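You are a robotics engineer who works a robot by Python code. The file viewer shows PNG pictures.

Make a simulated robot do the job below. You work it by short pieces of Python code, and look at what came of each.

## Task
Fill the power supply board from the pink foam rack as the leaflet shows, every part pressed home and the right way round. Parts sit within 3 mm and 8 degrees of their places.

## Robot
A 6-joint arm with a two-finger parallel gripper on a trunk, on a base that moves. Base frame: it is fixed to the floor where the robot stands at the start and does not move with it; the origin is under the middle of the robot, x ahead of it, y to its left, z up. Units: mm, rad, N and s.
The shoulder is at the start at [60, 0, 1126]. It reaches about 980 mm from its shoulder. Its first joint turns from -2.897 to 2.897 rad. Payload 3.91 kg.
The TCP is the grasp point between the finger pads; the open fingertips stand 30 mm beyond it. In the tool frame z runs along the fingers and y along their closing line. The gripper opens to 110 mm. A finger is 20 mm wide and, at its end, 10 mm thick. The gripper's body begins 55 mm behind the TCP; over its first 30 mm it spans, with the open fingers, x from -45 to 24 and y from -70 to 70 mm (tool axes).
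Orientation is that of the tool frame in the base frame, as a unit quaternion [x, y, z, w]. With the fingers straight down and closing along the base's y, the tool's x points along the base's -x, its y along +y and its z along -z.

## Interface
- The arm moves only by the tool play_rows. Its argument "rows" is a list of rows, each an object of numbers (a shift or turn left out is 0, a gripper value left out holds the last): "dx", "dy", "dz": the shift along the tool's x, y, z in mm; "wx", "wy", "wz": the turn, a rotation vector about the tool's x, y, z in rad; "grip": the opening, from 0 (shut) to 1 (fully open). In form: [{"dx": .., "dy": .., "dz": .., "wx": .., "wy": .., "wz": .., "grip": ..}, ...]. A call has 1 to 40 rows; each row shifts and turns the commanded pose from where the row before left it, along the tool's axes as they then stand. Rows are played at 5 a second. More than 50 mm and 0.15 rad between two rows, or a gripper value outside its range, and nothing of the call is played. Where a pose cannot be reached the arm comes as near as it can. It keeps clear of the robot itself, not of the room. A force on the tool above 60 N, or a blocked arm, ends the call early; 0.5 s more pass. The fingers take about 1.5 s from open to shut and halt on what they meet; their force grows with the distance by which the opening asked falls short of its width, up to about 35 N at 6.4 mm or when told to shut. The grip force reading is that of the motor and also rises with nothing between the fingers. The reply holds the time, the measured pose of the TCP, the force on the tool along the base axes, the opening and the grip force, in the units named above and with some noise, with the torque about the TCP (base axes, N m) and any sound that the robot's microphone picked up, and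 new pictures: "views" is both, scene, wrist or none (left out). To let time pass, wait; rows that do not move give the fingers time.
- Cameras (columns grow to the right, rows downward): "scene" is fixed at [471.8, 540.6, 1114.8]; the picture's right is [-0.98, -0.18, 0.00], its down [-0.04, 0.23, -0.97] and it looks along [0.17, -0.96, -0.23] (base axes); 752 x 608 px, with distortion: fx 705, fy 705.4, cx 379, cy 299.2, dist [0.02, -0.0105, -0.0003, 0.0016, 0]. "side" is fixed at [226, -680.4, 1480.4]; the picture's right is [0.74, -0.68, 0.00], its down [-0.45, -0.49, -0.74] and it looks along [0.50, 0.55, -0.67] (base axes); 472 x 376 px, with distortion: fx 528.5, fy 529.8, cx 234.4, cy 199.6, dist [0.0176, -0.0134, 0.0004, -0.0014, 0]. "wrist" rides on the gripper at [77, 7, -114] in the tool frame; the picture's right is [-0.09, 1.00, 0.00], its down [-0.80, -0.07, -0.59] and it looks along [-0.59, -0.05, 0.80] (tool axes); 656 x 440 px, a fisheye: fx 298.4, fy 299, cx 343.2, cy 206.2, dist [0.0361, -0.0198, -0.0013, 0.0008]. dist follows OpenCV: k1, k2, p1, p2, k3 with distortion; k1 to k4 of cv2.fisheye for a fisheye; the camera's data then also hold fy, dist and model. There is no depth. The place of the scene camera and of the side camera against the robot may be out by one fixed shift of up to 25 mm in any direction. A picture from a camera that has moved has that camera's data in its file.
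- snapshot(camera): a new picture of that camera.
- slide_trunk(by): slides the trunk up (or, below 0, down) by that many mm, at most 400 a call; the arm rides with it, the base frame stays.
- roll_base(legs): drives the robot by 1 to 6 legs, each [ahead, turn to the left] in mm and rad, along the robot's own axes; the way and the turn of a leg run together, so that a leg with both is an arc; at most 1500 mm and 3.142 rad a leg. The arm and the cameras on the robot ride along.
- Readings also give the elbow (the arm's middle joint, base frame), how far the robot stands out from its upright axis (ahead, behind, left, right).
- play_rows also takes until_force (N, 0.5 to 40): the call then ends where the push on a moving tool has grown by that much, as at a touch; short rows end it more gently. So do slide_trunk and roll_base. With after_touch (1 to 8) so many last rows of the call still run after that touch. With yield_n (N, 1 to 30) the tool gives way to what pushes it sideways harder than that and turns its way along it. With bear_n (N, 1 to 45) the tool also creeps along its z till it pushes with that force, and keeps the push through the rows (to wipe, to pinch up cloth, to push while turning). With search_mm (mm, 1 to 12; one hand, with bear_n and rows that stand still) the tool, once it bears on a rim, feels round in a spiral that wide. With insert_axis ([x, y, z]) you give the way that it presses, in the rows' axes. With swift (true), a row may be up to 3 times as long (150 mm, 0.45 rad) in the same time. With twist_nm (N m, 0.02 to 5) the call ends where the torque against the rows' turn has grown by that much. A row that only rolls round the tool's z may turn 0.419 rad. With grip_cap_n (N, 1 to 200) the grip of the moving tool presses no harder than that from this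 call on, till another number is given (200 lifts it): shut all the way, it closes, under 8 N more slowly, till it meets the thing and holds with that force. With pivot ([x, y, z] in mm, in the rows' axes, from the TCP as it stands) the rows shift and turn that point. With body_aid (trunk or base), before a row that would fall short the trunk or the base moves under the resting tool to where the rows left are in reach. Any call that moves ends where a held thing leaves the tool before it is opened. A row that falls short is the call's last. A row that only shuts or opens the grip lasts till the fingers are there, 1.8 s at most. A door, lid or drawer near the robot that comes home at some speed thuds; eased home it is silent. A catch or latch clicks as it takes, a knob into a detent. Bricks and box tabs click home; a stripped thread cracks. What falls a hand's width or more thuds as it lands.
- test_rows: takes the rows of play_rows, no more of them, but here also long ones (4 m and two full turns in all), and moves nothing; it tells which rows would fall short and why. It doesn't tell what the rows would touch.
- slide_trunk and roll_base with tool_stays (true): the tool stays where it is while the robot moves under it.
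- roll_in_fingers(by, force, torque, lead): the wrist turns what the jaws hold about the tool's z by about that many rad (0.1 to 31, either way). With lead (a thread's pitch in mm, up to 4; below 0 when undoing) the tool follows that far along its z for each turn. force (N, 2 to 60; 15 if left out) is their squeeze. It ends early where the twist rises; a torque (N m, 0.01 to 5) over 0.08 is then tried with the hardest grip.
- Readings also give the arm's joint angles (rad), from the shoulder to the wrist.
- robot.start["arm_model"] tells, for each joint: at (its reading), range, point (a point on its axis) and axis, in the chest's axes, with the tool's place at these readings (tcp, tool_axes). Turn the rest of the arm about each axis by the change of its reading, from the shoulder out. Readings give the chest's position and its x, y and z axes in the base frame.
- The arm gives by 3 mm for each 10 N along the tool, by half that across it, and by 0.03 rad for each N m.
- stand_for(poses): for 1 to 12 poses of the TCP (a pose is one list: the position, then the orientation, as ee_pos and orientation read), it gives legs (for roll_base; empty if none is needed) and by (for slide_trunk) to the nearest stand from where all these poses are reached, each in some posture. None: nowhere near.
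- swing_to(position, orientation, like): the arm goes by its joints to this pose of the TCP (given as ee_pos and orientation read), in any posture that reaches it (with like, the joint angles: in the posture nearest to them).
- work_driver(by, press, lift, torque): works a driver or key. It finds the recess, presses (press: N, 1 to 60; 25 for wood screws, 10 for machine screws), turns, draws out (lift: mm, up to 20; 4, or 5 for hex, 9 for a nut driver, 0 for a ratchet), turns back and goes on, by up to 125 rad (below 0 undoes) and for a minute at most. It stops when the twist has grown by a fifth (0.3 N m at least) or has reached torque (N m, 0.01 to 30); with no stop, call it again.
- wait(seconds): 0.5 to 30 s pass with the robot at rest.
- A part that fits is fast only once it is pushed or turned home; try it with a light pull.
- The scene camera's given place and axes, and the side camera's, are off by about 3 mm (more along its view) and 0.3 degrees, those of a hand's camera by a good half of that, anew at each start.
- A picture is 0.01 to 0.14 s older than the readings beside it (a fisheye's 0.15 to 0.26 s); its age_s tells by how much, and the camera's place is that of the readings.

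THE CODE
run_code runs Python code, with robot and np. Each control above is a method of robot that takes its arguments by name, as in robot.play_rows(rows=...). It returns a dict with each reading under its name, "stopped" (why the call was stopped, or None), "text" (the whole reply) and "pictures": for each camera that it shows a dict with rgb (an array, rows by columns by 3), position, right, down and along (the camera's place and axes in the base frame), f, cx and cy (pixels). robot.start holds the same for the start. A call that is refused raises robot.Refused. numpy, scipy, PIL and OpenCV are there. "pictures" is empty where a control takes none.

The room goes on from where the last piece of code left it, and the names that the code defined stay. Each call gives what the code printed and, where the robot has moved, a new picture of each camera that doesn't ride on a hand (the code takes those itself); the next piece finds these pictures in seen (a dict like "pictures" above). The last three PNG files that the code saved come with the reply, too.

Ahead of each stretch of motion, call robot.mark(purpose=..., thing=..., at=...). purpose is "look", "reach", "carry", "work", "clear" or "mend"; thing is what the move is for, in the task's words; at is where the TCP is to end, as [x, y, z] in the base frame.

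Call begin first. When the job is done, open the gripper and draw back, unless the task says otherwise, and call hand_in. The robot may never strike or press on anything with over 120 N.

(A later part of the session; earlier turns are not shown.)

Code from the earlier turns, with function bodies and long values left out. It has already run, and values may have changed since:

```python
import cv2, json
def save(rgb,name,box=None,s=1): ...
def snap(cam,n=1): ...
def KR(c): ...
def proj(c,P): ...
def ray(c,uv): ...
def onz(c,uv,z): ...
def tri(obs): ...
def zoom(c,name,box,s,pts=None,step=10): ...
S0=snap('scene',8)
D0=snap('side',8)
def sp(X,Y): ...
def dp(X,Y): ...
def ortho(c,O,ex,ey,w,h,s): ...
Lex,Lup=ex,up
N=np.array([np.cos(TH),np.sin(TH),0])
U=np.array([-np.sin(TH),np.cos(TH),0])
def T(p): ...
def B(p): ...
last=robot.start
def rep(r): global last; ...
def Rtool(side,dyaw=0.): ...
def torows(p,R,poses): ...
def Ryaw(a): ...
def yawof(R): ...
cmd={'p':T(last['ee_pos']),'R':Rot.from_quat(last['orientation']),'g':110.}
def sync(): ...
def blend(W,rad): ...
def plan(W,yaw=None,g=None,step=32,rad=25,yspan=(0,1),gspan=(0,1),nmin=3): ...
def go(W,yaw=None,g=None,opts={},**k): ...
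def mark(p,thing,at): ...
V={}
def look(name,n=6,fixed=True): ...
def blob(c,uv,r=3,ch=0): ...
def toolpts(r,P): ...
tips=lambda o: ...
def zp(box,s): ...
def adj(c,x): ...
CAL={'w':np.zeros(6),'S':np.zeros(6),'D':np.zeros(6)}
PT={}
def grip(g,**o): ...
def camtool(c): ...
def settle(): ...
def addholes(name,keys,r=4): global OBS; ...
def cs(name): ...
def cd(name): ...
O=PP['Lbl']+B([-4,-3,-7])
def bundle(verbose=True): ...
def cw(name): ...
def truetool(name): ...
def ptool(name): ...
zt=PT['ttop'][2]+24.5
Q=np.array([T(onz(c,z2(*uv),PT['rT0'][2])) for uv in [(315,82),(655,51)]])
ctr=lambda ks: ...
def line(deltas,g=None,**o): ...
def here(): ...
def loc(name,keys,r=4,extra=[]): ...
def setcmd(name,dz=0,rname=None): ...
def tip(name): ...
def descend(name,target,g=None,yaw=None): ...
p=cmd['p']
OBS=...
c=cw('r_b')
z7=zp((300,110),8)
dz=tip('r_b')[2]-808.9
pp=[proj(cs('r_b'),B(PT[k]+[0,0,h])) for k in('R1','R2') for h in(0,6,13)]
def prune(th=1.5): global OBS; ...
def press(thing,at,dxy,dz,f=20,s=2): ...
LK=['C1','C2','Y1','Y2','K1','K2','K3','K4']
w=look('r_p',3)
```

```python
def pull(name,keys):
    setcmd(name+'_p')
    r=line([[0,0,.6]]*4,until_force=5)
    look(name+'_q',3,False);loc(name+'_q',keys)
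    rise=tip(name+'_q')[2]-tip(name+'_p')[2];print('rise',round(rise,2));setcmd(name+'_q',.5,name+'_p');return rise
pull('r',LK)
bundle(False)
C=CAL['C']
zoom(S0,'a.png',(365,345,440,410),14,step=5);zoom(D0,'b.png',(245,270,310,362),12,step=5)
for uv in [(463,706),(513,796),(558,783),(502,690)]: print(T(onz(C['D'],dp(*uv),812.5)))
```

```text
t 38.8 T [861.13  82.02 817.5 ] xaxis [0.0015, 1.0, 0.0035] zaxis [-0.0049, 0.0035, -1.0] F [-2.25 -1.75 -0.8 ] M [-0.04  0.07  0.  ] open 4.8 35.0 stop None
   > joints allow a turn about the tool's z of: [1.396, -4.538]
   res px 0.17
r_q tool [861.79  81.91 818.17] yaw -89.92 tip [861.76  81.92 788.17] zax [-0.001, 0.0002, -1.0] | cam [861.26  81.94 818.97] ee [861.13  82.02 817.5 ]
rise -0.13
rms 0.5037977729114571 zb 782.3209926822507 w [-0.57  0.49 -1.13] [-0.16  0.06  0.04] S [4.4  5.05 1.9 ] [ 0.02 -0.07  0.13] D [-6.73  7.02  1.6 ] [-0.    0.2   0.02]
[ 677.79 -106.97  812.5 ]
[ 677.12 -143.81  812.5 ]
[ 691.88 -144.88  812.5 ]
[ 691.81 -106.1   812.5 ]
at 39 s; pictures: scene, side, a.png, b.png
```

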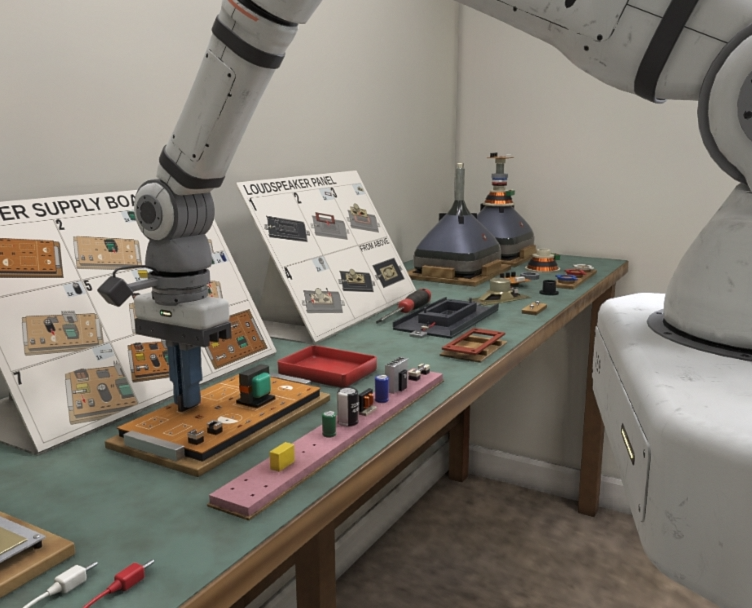

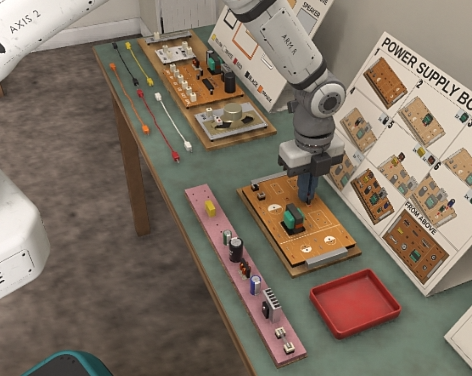

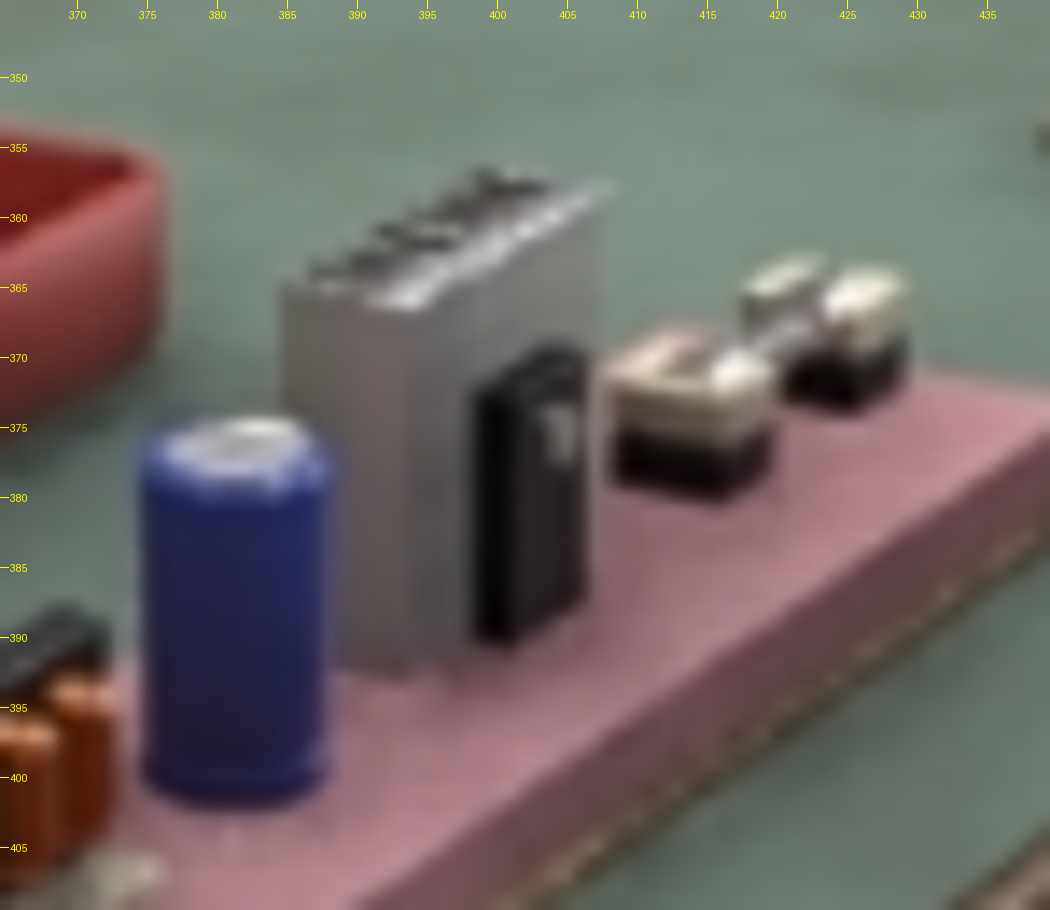

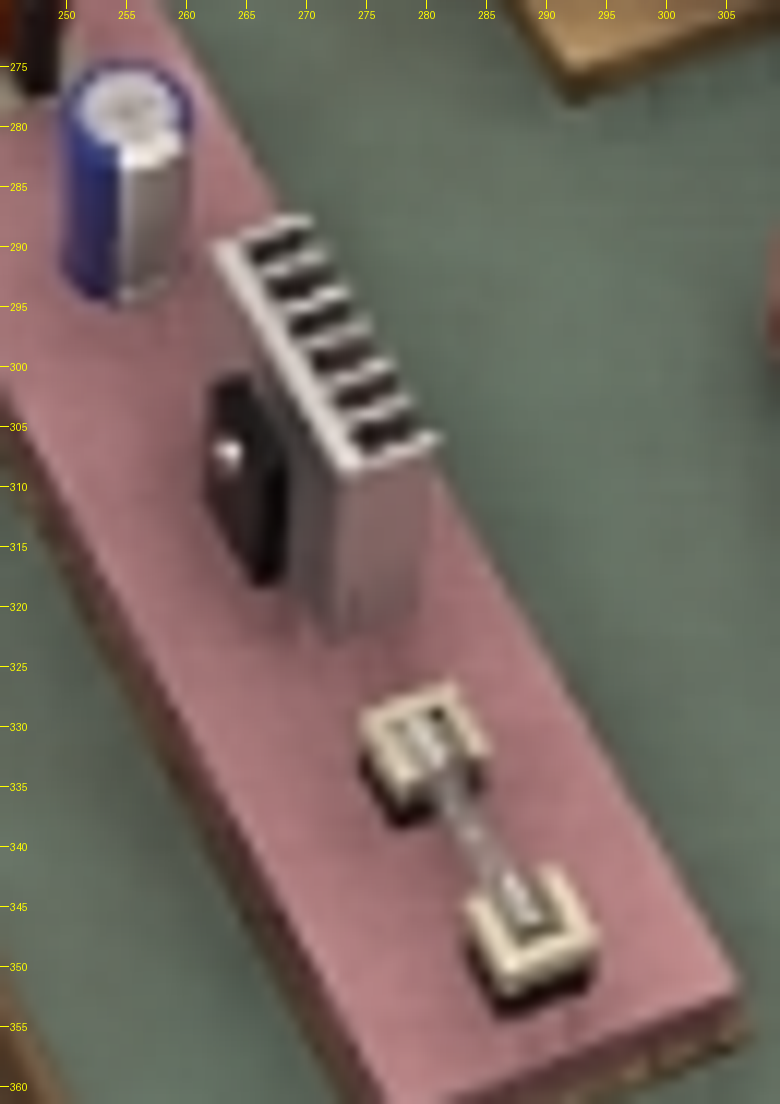

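```python
za=zp((365,345),14);zb_=zp((245,270),12)
for k,a,b in [('hs1',(412,307),(212,245)),('hs2',(612,187),(343,472)),('hs3',(281,288),(306,213))]:
    OBS+=[('S',k,za(*a),.4),('D',k,zb_(*b),.4)];P,e=tri([(C['S'],za(*a)),(C['D'],zb_(*b))]);PT[k]=T(P);print(k,T(P),e)
line([[0,0,.7]]*3,until_force=3)
look('r_q',3,False);loc('r_q',LK);loc('r_p',LK);rise=tip('r_q')[2]-tip('r_p')[2];print(rise)
assert rise<.5
setcmd('r_q',1,'r_p')
mark('clear','rectifier',[861.5,82,860])
grip(15)
mark('reach','heat sink',[683,-125,817])
p=cmd['p']
go([[p[0],p[1],885],[683,-124.5,880],[683,-124.5,850]],yaw=-90,g=36,gspan=(.3,.8),rad=22)
settle()
w=look('h_h');save(w['rgb'],'a.png',None,2);zoom(w,'b.png',(290,90,400,240),8);ptool('h_h')
```

```text
hs1 [ 678.58 -104.55  810.29] [array([-0.5, -0.3]), array([-0.3,  0.4])]
hs2 [ 678.13 -144.01  810.79] [array([-0.6, -0.3]), array([-0.4,  0.4])]
hs3 [ 692.43 -104.36  809.89] [array([-0.5, -0.3]), array([-0.3,  0.4])]
t 39.8 T [861.    82.08 817.5 ] xaxis [-0.0013, 1.0, 0.0039] zaxis [-0.0021, 0.0039, -1.0] F [-0.1   0.28  0.3 ] M [-0.    0.03 -0.01] open 4.8 35.3 stop stopped in row 2: the force on the tool changed by as much as was asked; the commanded pose now lies on the row's line, as far along as the tool got
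   > joints allow a turn about the tool's z of: [1.396, -4.538]
   > stopped in row 2: the force on the tool changed by as much as was asked; the commanded pose now lies on the row's line, as far along as the tool got
   res px 0.13
r_q tool [861.68  81.81 818.01] yaw -89.92 tip [861.67  81.83 788.01] zax [-0.0002, 0.0007, -1.0] | cam [861.58  81.63 817.65] ee [861.    82.08 817.5 ]
   res px 0.13
r_p tool [861.72  81.87 818.31] yaw -89.9 tip [861.72  81.88 788.31] zax [-0.0, 0.0002, -1.0] | cam [861.22  81.89 819.05] ee [861.04  81.99 817.5 ]
-0.30130337051730294
t 40.3 T [861.32  82.09 817.3 ] xaxis [-0.0013, 1.0, 0.0039] zaxis [-0.0021, 0.0039, -1.0] F [ 0.18  0.7  -0.4 ] M [ 0.   -0.01  0.02] open 14.9 0.0 stop None
   > mean force: [-0.36, -0.53, 0.57]
   > joints allow a turn about the tool's z of: [1.396, -4.538]
t 43.9 T [ 683.96 -125.62  846.7 ] xaxis [-0.0013, 1.0, 0.0065] zaxis [0.0046, 0.0065, -1.0] F [-0.39  0.5  -0.1 ] M [0.03 0.01 0.05] open 36.3 0.2 stop None
   > joints allow a turn about the tool's z of: [1.92, -4.014]
   rows 16 err [ 0.96 -1.12 -3.3 ] roterr deg [ 0.37 -0.26  0.07]
t 44.4 T [ 683.93 -125.53  847.  ] xaxis [-0.0013, 1.0, 0.0065] zaxis [0.0046, 0.0065, -1.0] F [0.38 0.13 0.6 ] M [ 0.03 -0.01 -0.03] open 36.3 0.0 stop None
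   > mean force: [-0.05, -0.04, -0.21]
h_h tool [ 683.98 -126.47  848.35] yaw -89.99 tip [ 684.12 -126.43  818.36] zax [0.0045, 0.0015, -1.0] | cam [ 683.98 -126.47  848.35] ee [ 683.93 -125.53  847.  ]
at 44 s; pictures: scene, side, a.png, b.png
```

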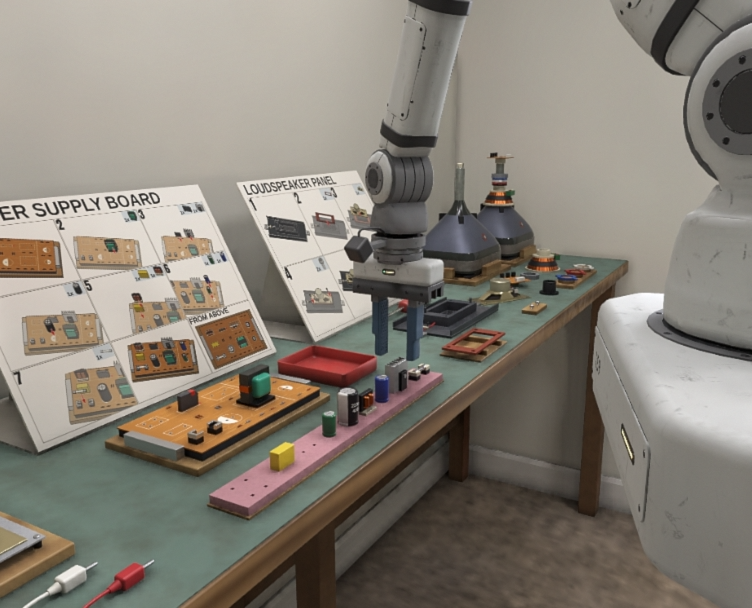

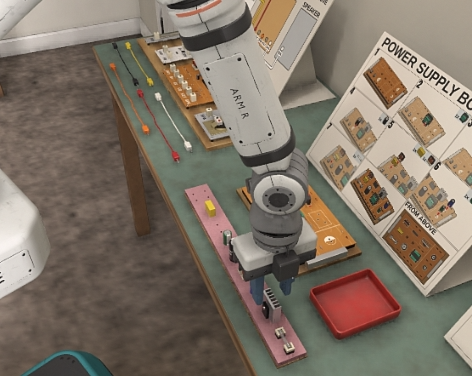

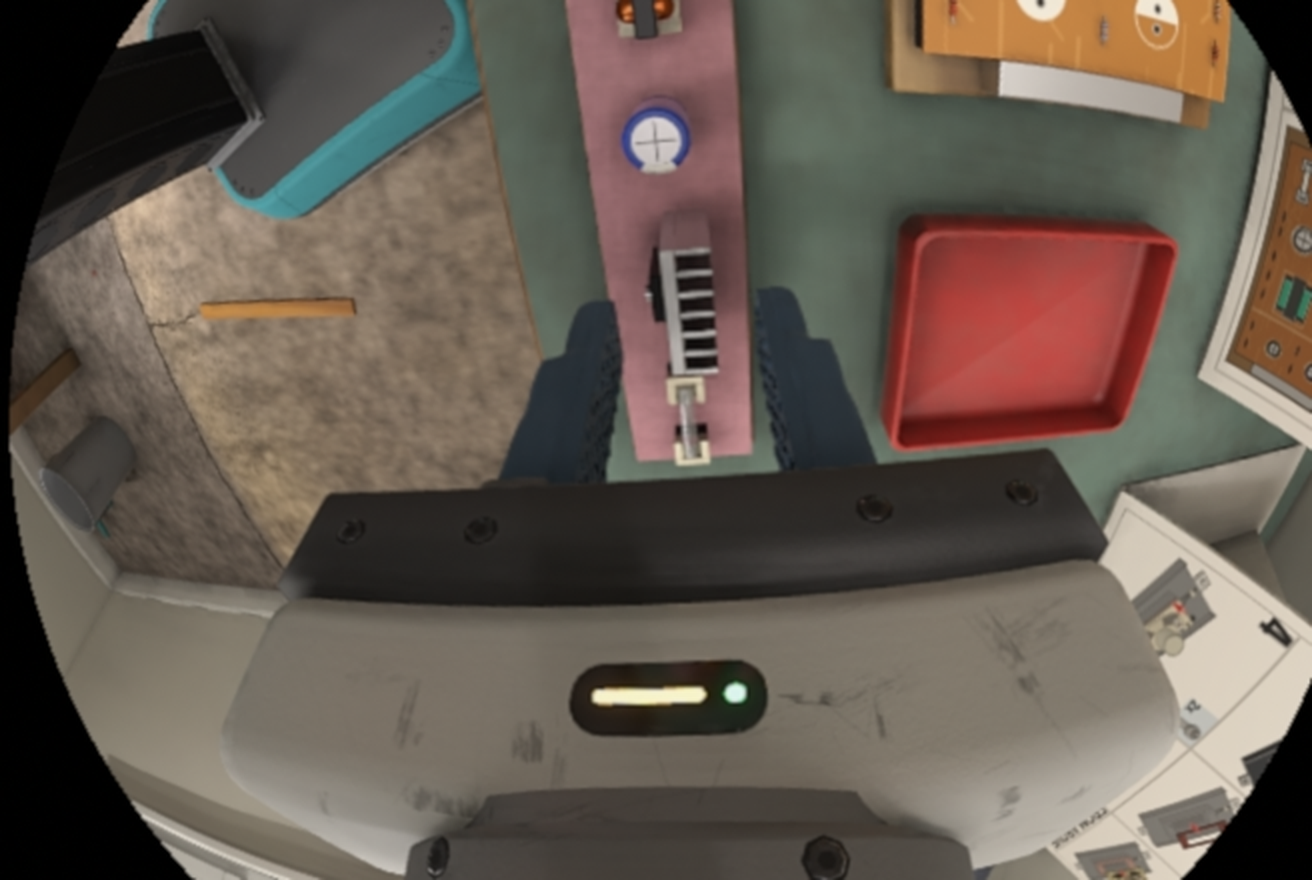

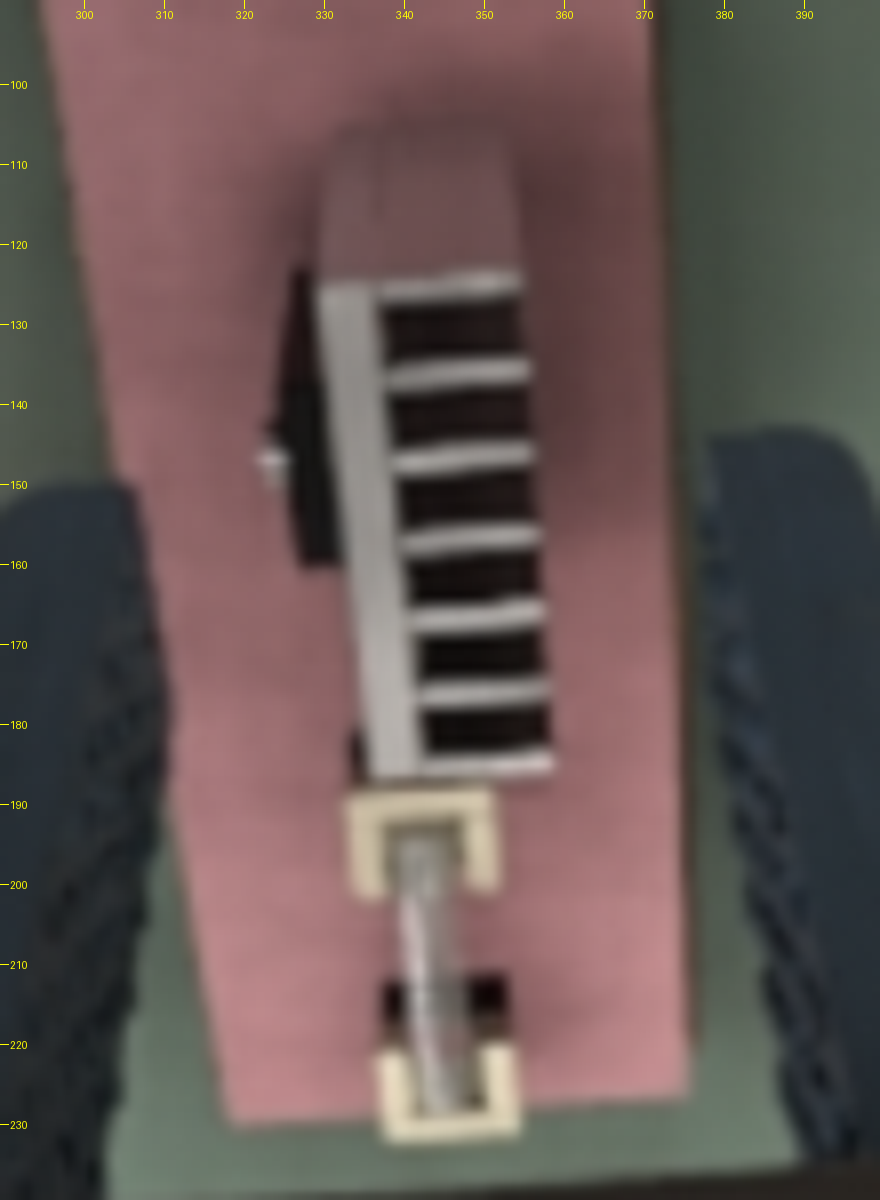

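```python
z8=zp((290,90),8)
addholes('h_h',['B1','B2'],3)
OBS+=[('h_h','hs1',z8(317,285),.3),('h_h','hs2',z8(372,778),.3),('h_h','hs3',z8(522,272),.3),('h_h','btop',np.array([656,141])/2-.25,.4),('h_h','r_nr',z8(229,1128),.5),('h_h','b_nr',np.array([924,50])/2-.25,.6),('h_h','b_fr',np.array([1225,102])/2-.25,.6)]
bundle(False);prune();ptool('h_h');c=cw('h_h')
print([PT[k] for k in('hs1','hs2','hs3','btop')])
zt=PT['hs1'][2]
Q=np.array([T(onz(c,z8(*uv),zt)) for uv in [(317,285),(522,272),(555,771),(372,778)]]);print(Q,Q.mean(0))
print('transistor',T(onz(c,z8(300,570),798)),T(onz(c,z8(256,460),793)))
print('rack end',T(onz(c,z8(229,1128),772.6)),T(onz(c,z8(691,1097),772.6)))
```

```text
Traceback (most recent call last):
  File "code27", line 3, in <module>
    addholes('h_h',['B1','B2'],3)
    ~~~~~~~~^^^^^^^^^^^^^^^^^^^^^
  File "code14", line 7, in addholes
    pr=proj(c,B(PT[k]));uv=blob(c,pr,r);V[name]['h'][k]=uv;OBS.append((name,k,uv,.15));print(k,uv-pr,end='; ')
                           ~~~~^^^^^^^^
  File "code7", line 5, in blob
    sub=cv2.GaussianBlur(im,(0,0),.7)[y0-r:y0+r+1,x0-r:x0+r+1];j,i=np.unravel_index(sub.argmin(),sub.shape);x0+=i-r;y0+=j-r
                                                                                    ~~~~~~~~~~^^
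ValueError: attempt to get argmin of an empty sequence
at 44 s; pictures: none, as the robot has not moved
```

```python
addholes('h_h',['B2'],3)
OBS+=[('h_h','hs1',z8(317,285),.3),('h_h','hs2',z8(372,778),.3),('h_h','hs3',z8(522,272),.3),('h_h','btop',np.array([656,141])/2-.25,.4),('h_h','r_nr',z8(229,1128),.5),('h_h','b_nr',np.array([924,50])/2-.25,.6),('h_h','b_fr',np.array([1225,102])/2-.25,.6)]
bundle(False);prune();ptool('h_h');c=cw('h_h')
print([PT[k] for k in('hs1','hs2','hs3','btop')])
zt=PT['hs1'][2]
Q=np.array([T(onz(c,z8(*uv),zt)) for uv in [(317,285),(522,272),(555,771),(372,778)]]);print(Q,Q.mean(0))
print('transistor',T(onz(c,z8(300,570),798)),T(onz(c,z8(256,460),793)))
print('rack end',T(onz(c,z8(229,1128),772.6)),T(onz(c,z8(691,1097),772.6)))
```

```text
B2 [0.47 3.39]; 
rms 0.5269031555363348 zb 783.0885758671961 w [-0.51  0.64 -2.08] [-0.16  0.06 -0.03] S [5.15 4.49 0.81] [ 0.06 -0.11  0.08] D [-8.45  8.16 -0.7 ] [ 0.08  0.29 -0.03]
h_h tool [ 684.17 -125.66  847.88] yaw -89.86 tip [ 684.28 -125.54  817.88] zax [0.0038, 0.0041, -1.0] | cam [ 683.98 -126.47  848.35] ee [ 683.93 -125.53  847.  ]
[array([ 678.16, -105.09,  811.1 ]), array([ 678.05, -144.59,  811.48]), array([ 692.04, -105.4 ,  810.83]), array([680.23, -76.03, 806.12])]
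[[ 678.15 -105.07  811.1 ]
 [ 692.02 -105.33  811.1 ]
 [ 691.94 -145.36  811.1 ]
 [ 678.05 -144.79  811.1 ]] [ 685.04 -125.14  811.1 ]
transistor [ 673.28 -133.39  798.  ] [ 670.42 -125.93  793.  ]
rack end [ 655.61 -211.33  772.6 ] [ 704.59 -211.34  772.6 ]
at 44 s; pictures: none, as the robot has not moved
```

```python
descend('h_h',[682.4,-125.1,816.5],g=31)
grip(0)
w=look('h_g',4,False);zoom(w,'b.png',(290,110,400,245),7);ptool('h_g')
```

```text
t 46.0 T [ 681.19 -124.37  815.3 ] xaxis [-0.0013, 1.0, 0.0065] zaxis [0.0046, 0.0065, -1.0] F [-0.61  0.53 -0.1 ] M [-0.01  0.01  0.02] open 30.3 0.0 stop None
   > joints allow a turn about the tool's z of: [1.92, -4.014]
   rows 5 err [ 0.07 -0.31 -3.32] roterr deg [ 0.37 -0.26  0.07]
t 46.8 T [ 681.28 -124.34  815.2 ] xaxis [-0.0013, 1.0, 0.0065] zaxis [0.0046, 0.0065, -1.0] F [-0.49 -0.7   0.1 ] M [-0.03 -0.    0.02] open 18.0 35.0 stop None
   > mean force: [0.11, 0.07, 0.25]
   > joints allow a turn about the tool's z of: [1.92, -4.014]
h_g tool [ 681.85 -124.29  814.62] yaw -89.99 tip [ 681.96 -124.15  784.63] zax [0.0035, 0.0046, -1.0] | cam [ 681.85 -124.29  814.62] ee [ 681.28 -124.34  815.2 ]
at 47 s; pictures: scene, side, b.png
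```

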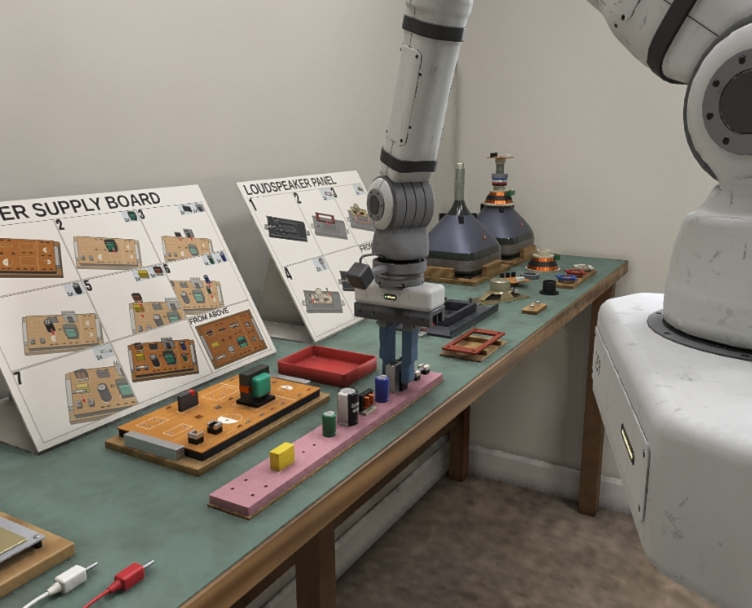

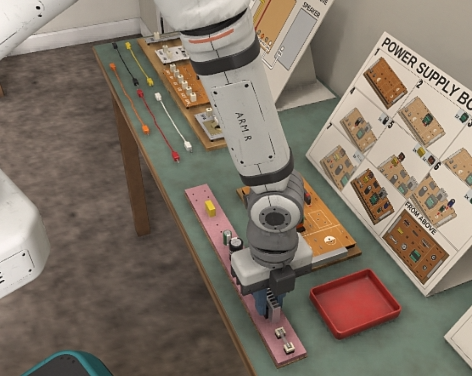

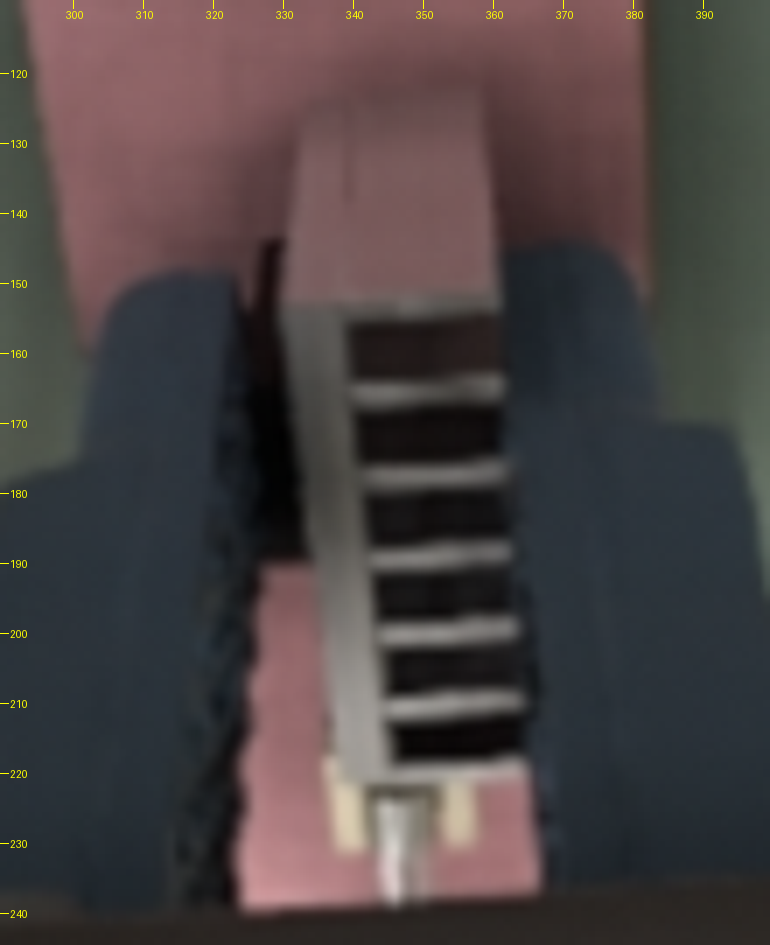

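```python
cmd['p']=np.array([682.1,-124.3,815.5])
hc=ctr(['H1','H2']);print(hc,PT['H3'])
tg=np.array([hc[0]-1.5,hc[1]+.8])
mark('carry','heat sink',[*tg,825.3])
p=cmd['p']
go([[p[0],p[1],880],[*tg,890],[*tg,838]],yaw=-90,rad=25)
settle()
w=look('h_b');save(w['rgb'],'a.png',None,2);zoom(w,'b.png',(290,90,400,240),7);ptool('h_b')
zr=PT['rT0'][2]
a=ortho(cs('h_b'),B([711,-85,zr]),-U,-N,80,60,8);b=ortho(cd('h_b'),B([711,-85,zr]),-U,-N,80,60,8)
save(np.hstack([a,b]),'c.png')
```

```text
[865.36  24.78 783.09] [856.9   24.85 783.09]
t 50.3 T [863.71  27.26 839.2 ] xaxis [-0.0013, 1.0, 0.0065] zaxis [0.0046, 0.0065, -1.0] F [ 0.12  0.26 -0.1 ] M [ 0.02 -0.    0.02] open 18.0 35.1 stop None
   > joints allow a turn about the tool's z of: [1.571, -4.363]
   rows 15 err [-0.15  1.67  1.2 ] roterr deg [ 0.37 -0.26  0.07]
t 50.8 T [864.27  26.29 839.1 ] xaxis [-0.0013, 1.0, 0.0065] zaxis [0.0046, 0.0065, -1.0] F [-0.28 -0.42 -0.6 ] M [-0.    0.01  0.03] open 18.0 35.0 stop None
   > mean force: [0.13, -0.08, -0.87]
h_b tool [864.74  25.69 840.4 ] yaw -89.85 tip [864.82  25.76 810.4 ] zax [0.0027, 0.0024, -1.0] | cam [864.74  25.69 840.4 ] ee [864.27  26.29 839.1 ]
at 51 s; pictures: scene, side, a.png, b.png, c.png
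```

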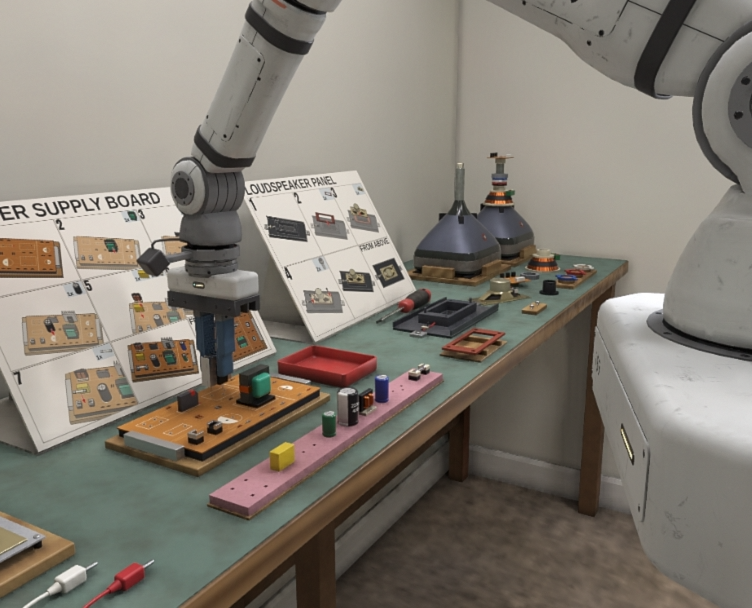

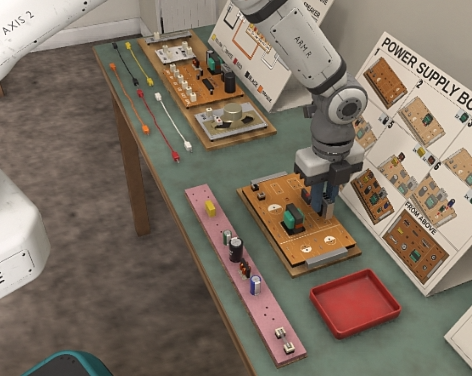

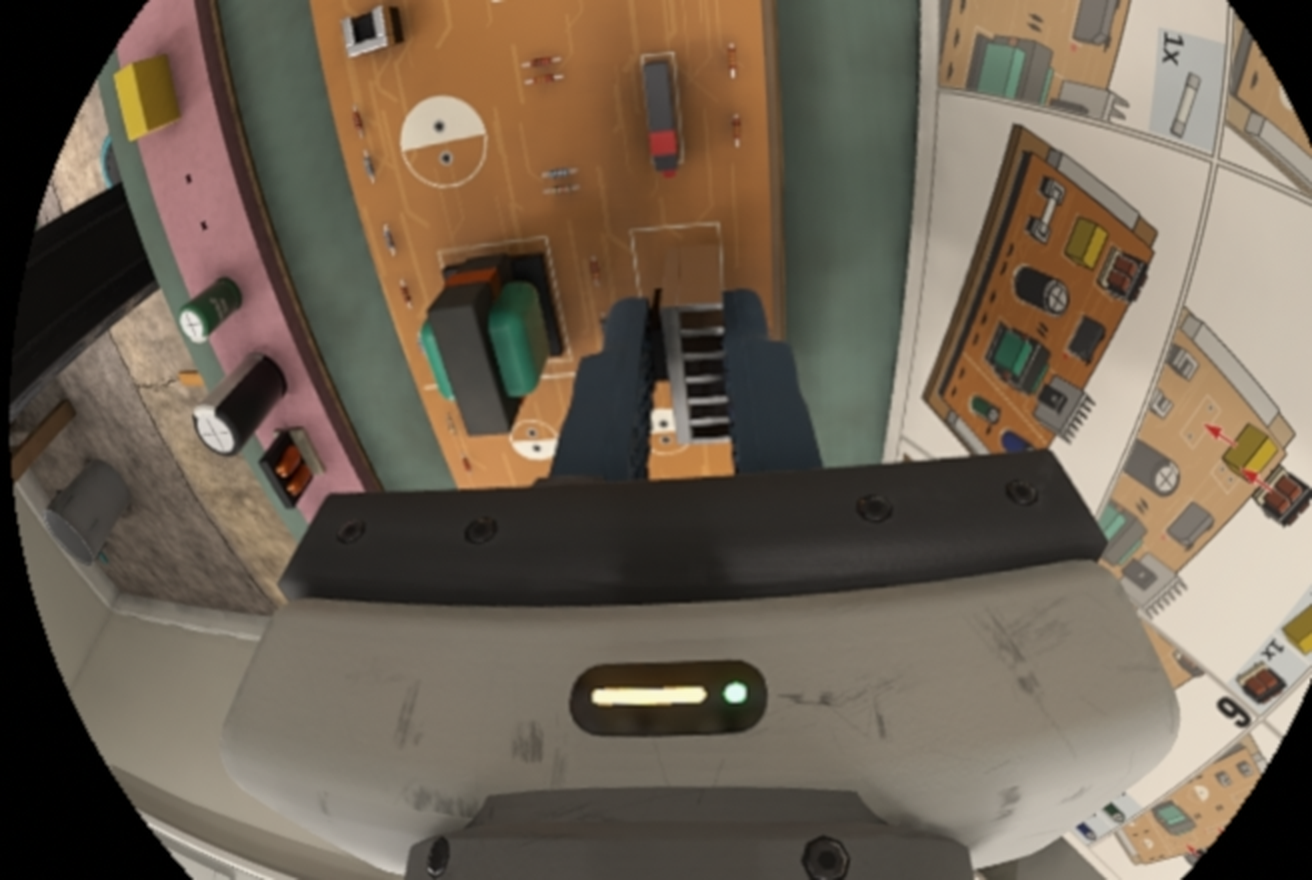

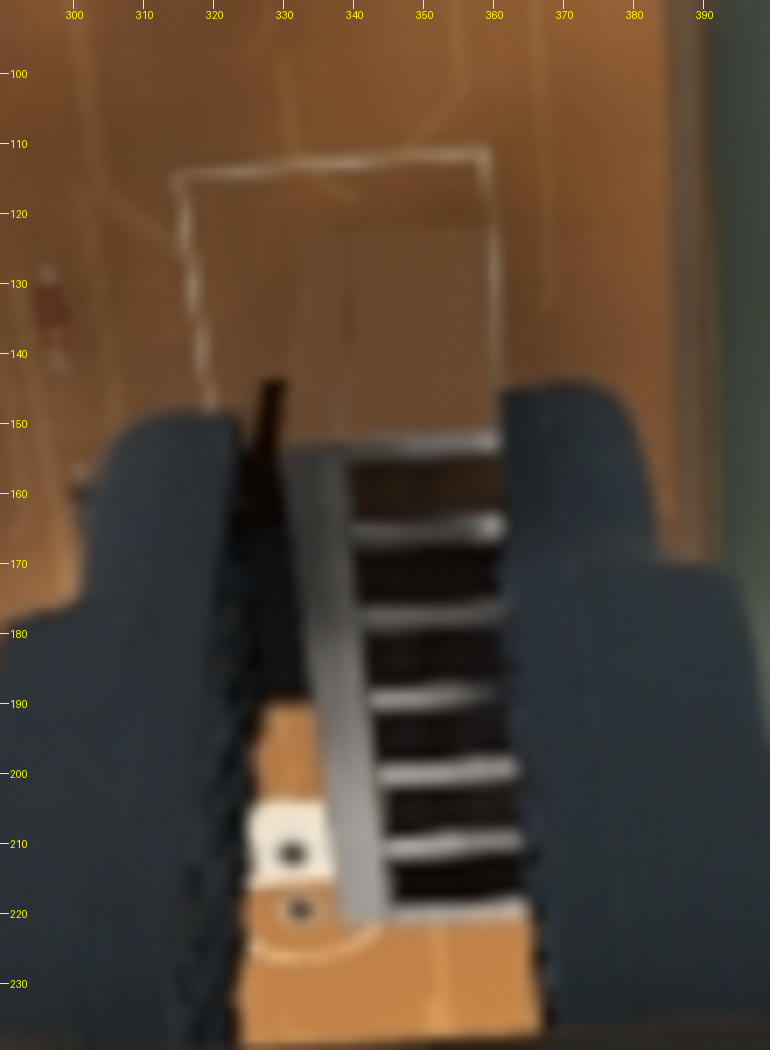

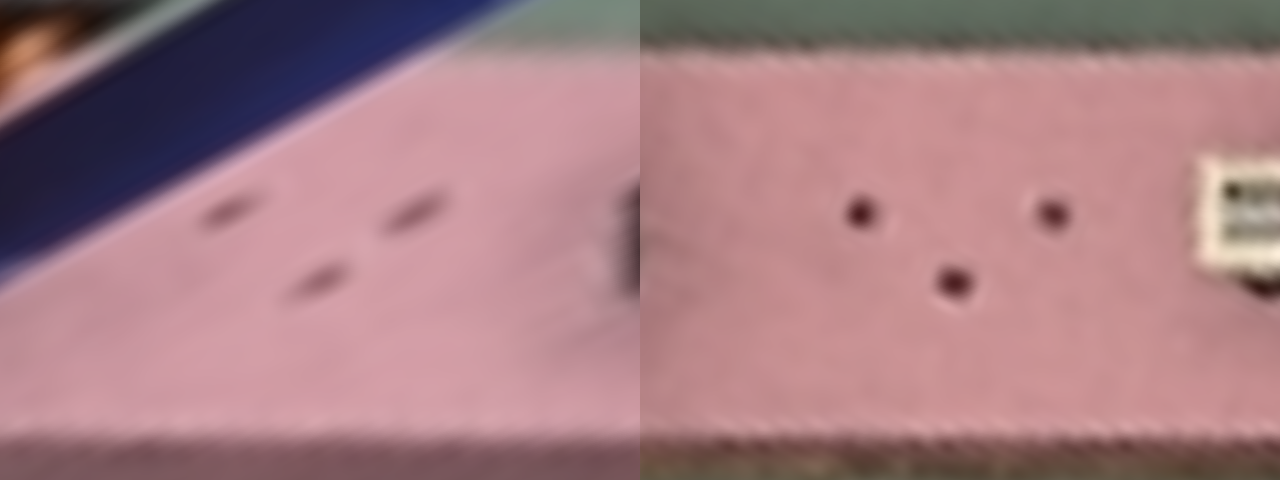

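```python
loc('h_b',['C1','C2','B1','B2','G1','G2','rR1','rR2'],3)
c=cw('h_b');z9=zp((290,90),7)
for zt in (835,836,837):
    Q=np.array([T(onz(c,z9(*uv),zt)) for uv in [(279,447),(503,433),(530,917),(343,926)]]);print(zt,Q.mean(0),Q[0]-Q[3],Q[1]-Q[2])
print('outline',[T(onz(c,z9(*uv),CAL['zb'])) for uv in[(180,177),(486,153)]])
```

```text
res px 0.14
h_b tool [863.59  25.58 839.97] yaw -89.88 tip [863.63  25.68 809.97] zax [0.0014, 0.003, -1.0] | cam [864.74  25.69 840.4 ] ee [864.27  26.29 839.1 ]
835 [866.01  24.52 835.  ] [-0.42 39.7   0.  ] [-0.02 39.84  0.  ]
836 [866.04  25.17 836.  ] [-0.42 39.37  0.  ] [-0.02 39.51  0.  ]
837 [866.07  25.82 837.  ] [-0.41 39.05  0.  ] [-0.02 39.18  0.  ]
outline [array([848.23,  46.14, 783.09]), array([874.6 ,  45.99, 783.09])]
at 51 s; pictures: none, as the robot has not moved
```

```python
def pull(name,keys):
    setcmd(name+'_p')
    r=line([[0,0,.8]]*6,until_force=float(np.clip(3.5+last['contact_force'][2],4,7)))
    look(name+'_q',3,False);loc(name+'_q',keys,3)
    rise=tip(name+'_q')[2]-tip(name+'_p')[2];print('rise',round(rise,2));setcmd(name+'_q',0,name+'_p');return rise
r=press('heat sink',[863.7,25.7,825.3],(0.1,0),7.5,f=22)
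LK=['C1','C2','B1','B2','rR1','rR2']
w=look('h_p',3);zoom(w,'b.png',(290,90,400,240),6);zoom(V['h_p']['s'],'c.png',(170,335,280,425),8);loc('h_p',LK,3)
if 'snap' in r['text']: pull('h',LK)
```

```text
t 51.7 T [862.41  25.84 832.4 ] xaxis [-0.0013, 1.0, 0.0061] zaxis [0.0018, 0.0061, -1.0] F [-1.   -0.78  0.8 ] M [ 0.01  0.05 -0.01] open 18.0 34.7 stop None
   > joints allow a turn about the tool's z of: [1.571, -4.363]
t 55.2 T [863.67  25.87 825.6 ] xaxis [-0.0013, 1.0, 0.0067] zaxis [-0.0026, 0.0067, -1.0] F [-2.45  0.62  3.1 ] M [-0.04  0.15  0.  ] open 18.0 35.3 stop stopped in row 3: it sank and bears again, or is held from two sides; the commanded pose is now the measured one
   > mean force: [-0.64, 0.35, 8.65]
   > joints allow a turn about the tool's z of: [1.571, -4.363]
   > the tool went since the first touch: [0.5, -0.2, -4.5]
   > heard: snap
   > stopped in row 3: it sank and bears again, or is held from two sides; the commanded pose is now the measured one
   res px 0.14
h_p tool [864.04  25.34 825.2 ] yaw -89.97 tip [863.86  25.42 795.21] zax [-0.006, 0.0028, -1.0] | cam [865.06  25.48 825.59] ee [863.67  25.87 825.6 ]
t 57.3 T [865.11  25.42 826.9 ] xaxis [-0.0013, 1.0, 0.0084] zaxis [-0.0014, 0.0084, -1.0] F [-0.95  0.3   1.1 ] M [0.   0.08 0.02] open 18.0 35.2 stop stopped in row 6: the force on the tool changed by as much as was asked; the commanded pose now lies on the row's line, as far along as the tool got
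   > joints allow a turn about the tool's z of: [1.571, -4.363]
   > stopped in row 6: the force on the tool changed by as much as was asked; the commanded pose now lies on the row's line, as far along as the tool got
   res px 0.17
h_q tool [863.87  25.34 826.72] yaw -89.94 tip [863.8   25.45 796.72] zax [-0.0024, 0.0037, -1.0] | cam [863.98  25.3  826.71] ee [865.11  25.42 826.9 ]
rise 1.52
at 57 s; pictures: scene, side, b.png, c.png
```

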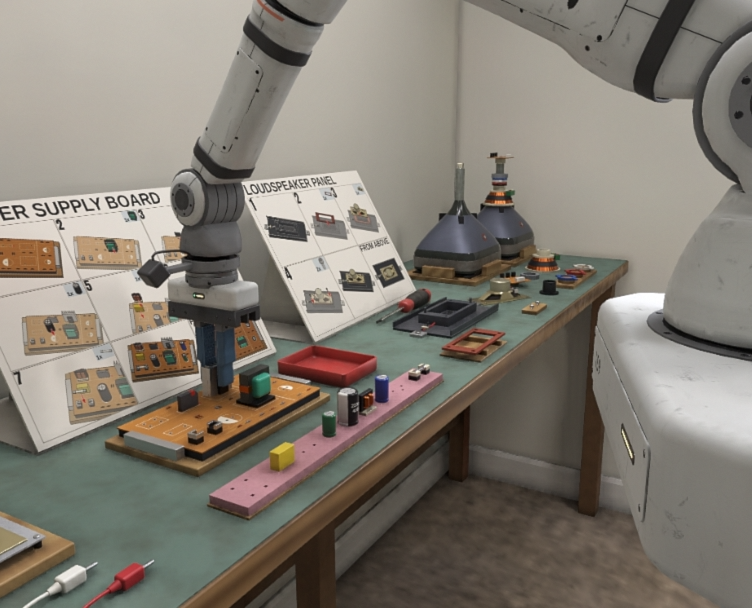

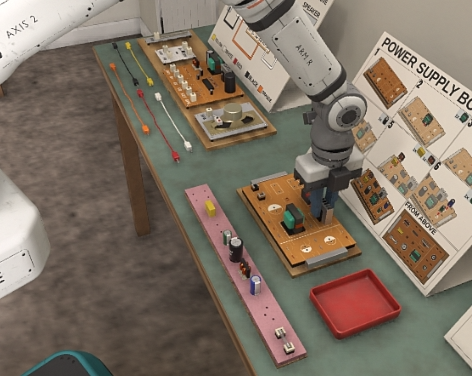

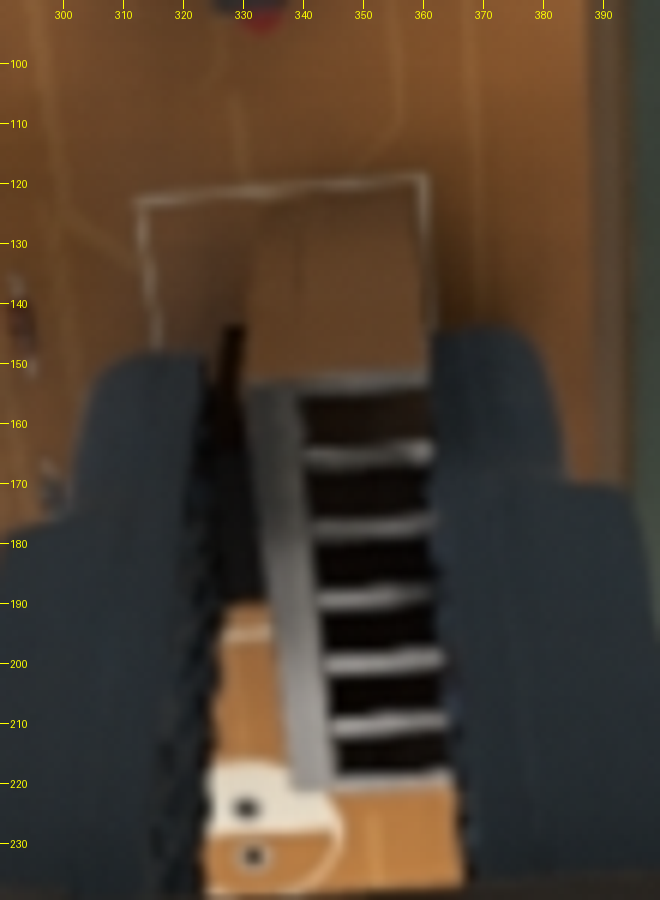

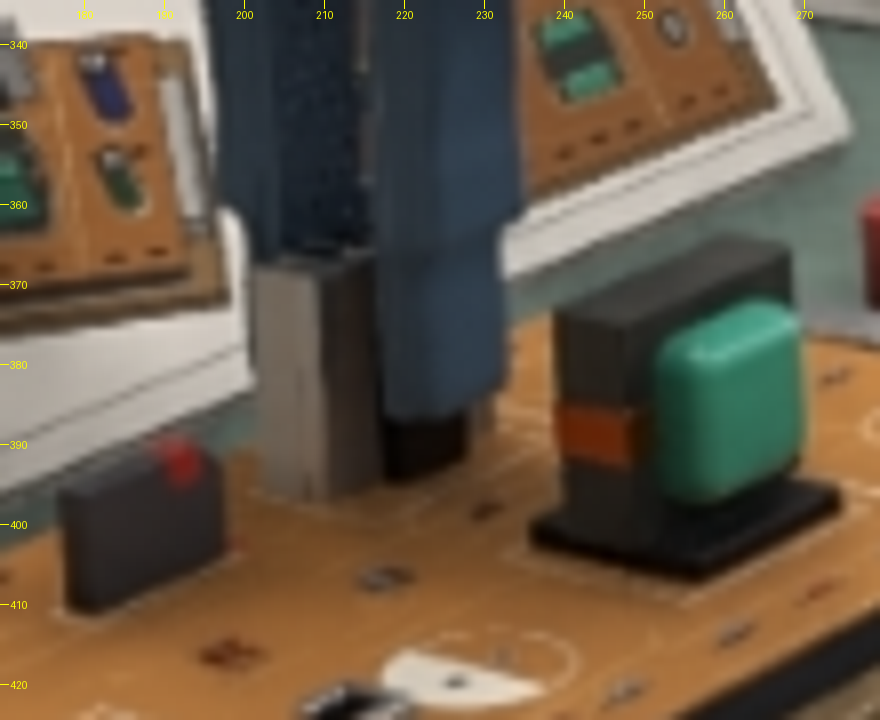

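```python
look('h_q2',6);loc('h_q2',LK,3)
def pair(a,b,name,box,s):
    x0,y0,x1,y1=box;save(np.hstack([a['rgb'][y0:y1,x0:x1],b['rgb'][y0:y1,x0:x1]]),name,None,s)
pair(V['h_p']['w'],V['h_q2']['w'],'a.png',(305,105,380,235),8)
pair(V['h_p']['s'],V['h_q2']['s'],'b.png',(190,355,245,410),12)
def shift(a,b,box):
    x0,y0,x1,y1=box;g=lambda c:cv2.cvtColor(c['rgb'],cv2.COLOR_RGB2GRAY).astype(np.float32)
    M=np.array([[1,0,x0],[0,1,y0]],np.float32);cc,M=cv2.findTransformECC(g(a)[y0:y1,x0:x1].copy(),g(b),M,cv2.MOTION_TRANSLATION,(3,60,1e-5),None,1);return M[:,2]-[x0,y0],round(cc,3)
print(shift(V['h_p']['w'],V['h_q2']['w'],(338,160,360,215)),shift(V['h_p']['s'],V['h_q2']['s'],(214,388,232,398)),shift(V['h_p']['s'],V['h_q2']['s'],(174,386,200,414)))
```

```text
res px 0.16
h_q2 tool [863.87  25.34 826.72] yaw -89.94 tip [863.8   25.45 796.72] zax [-0.0024, 0.0037, -1.0] | cam [863.98  25.3  826.71] ee [865.11  25.42 826.9 ]
(array([-0.01, -0.01]), 0.995) (array([-0.25, -0.81]), 0.982) (array([ 0.  , -0.01]), 1.0)
at 57 s; pictures: a.png, b.png
```

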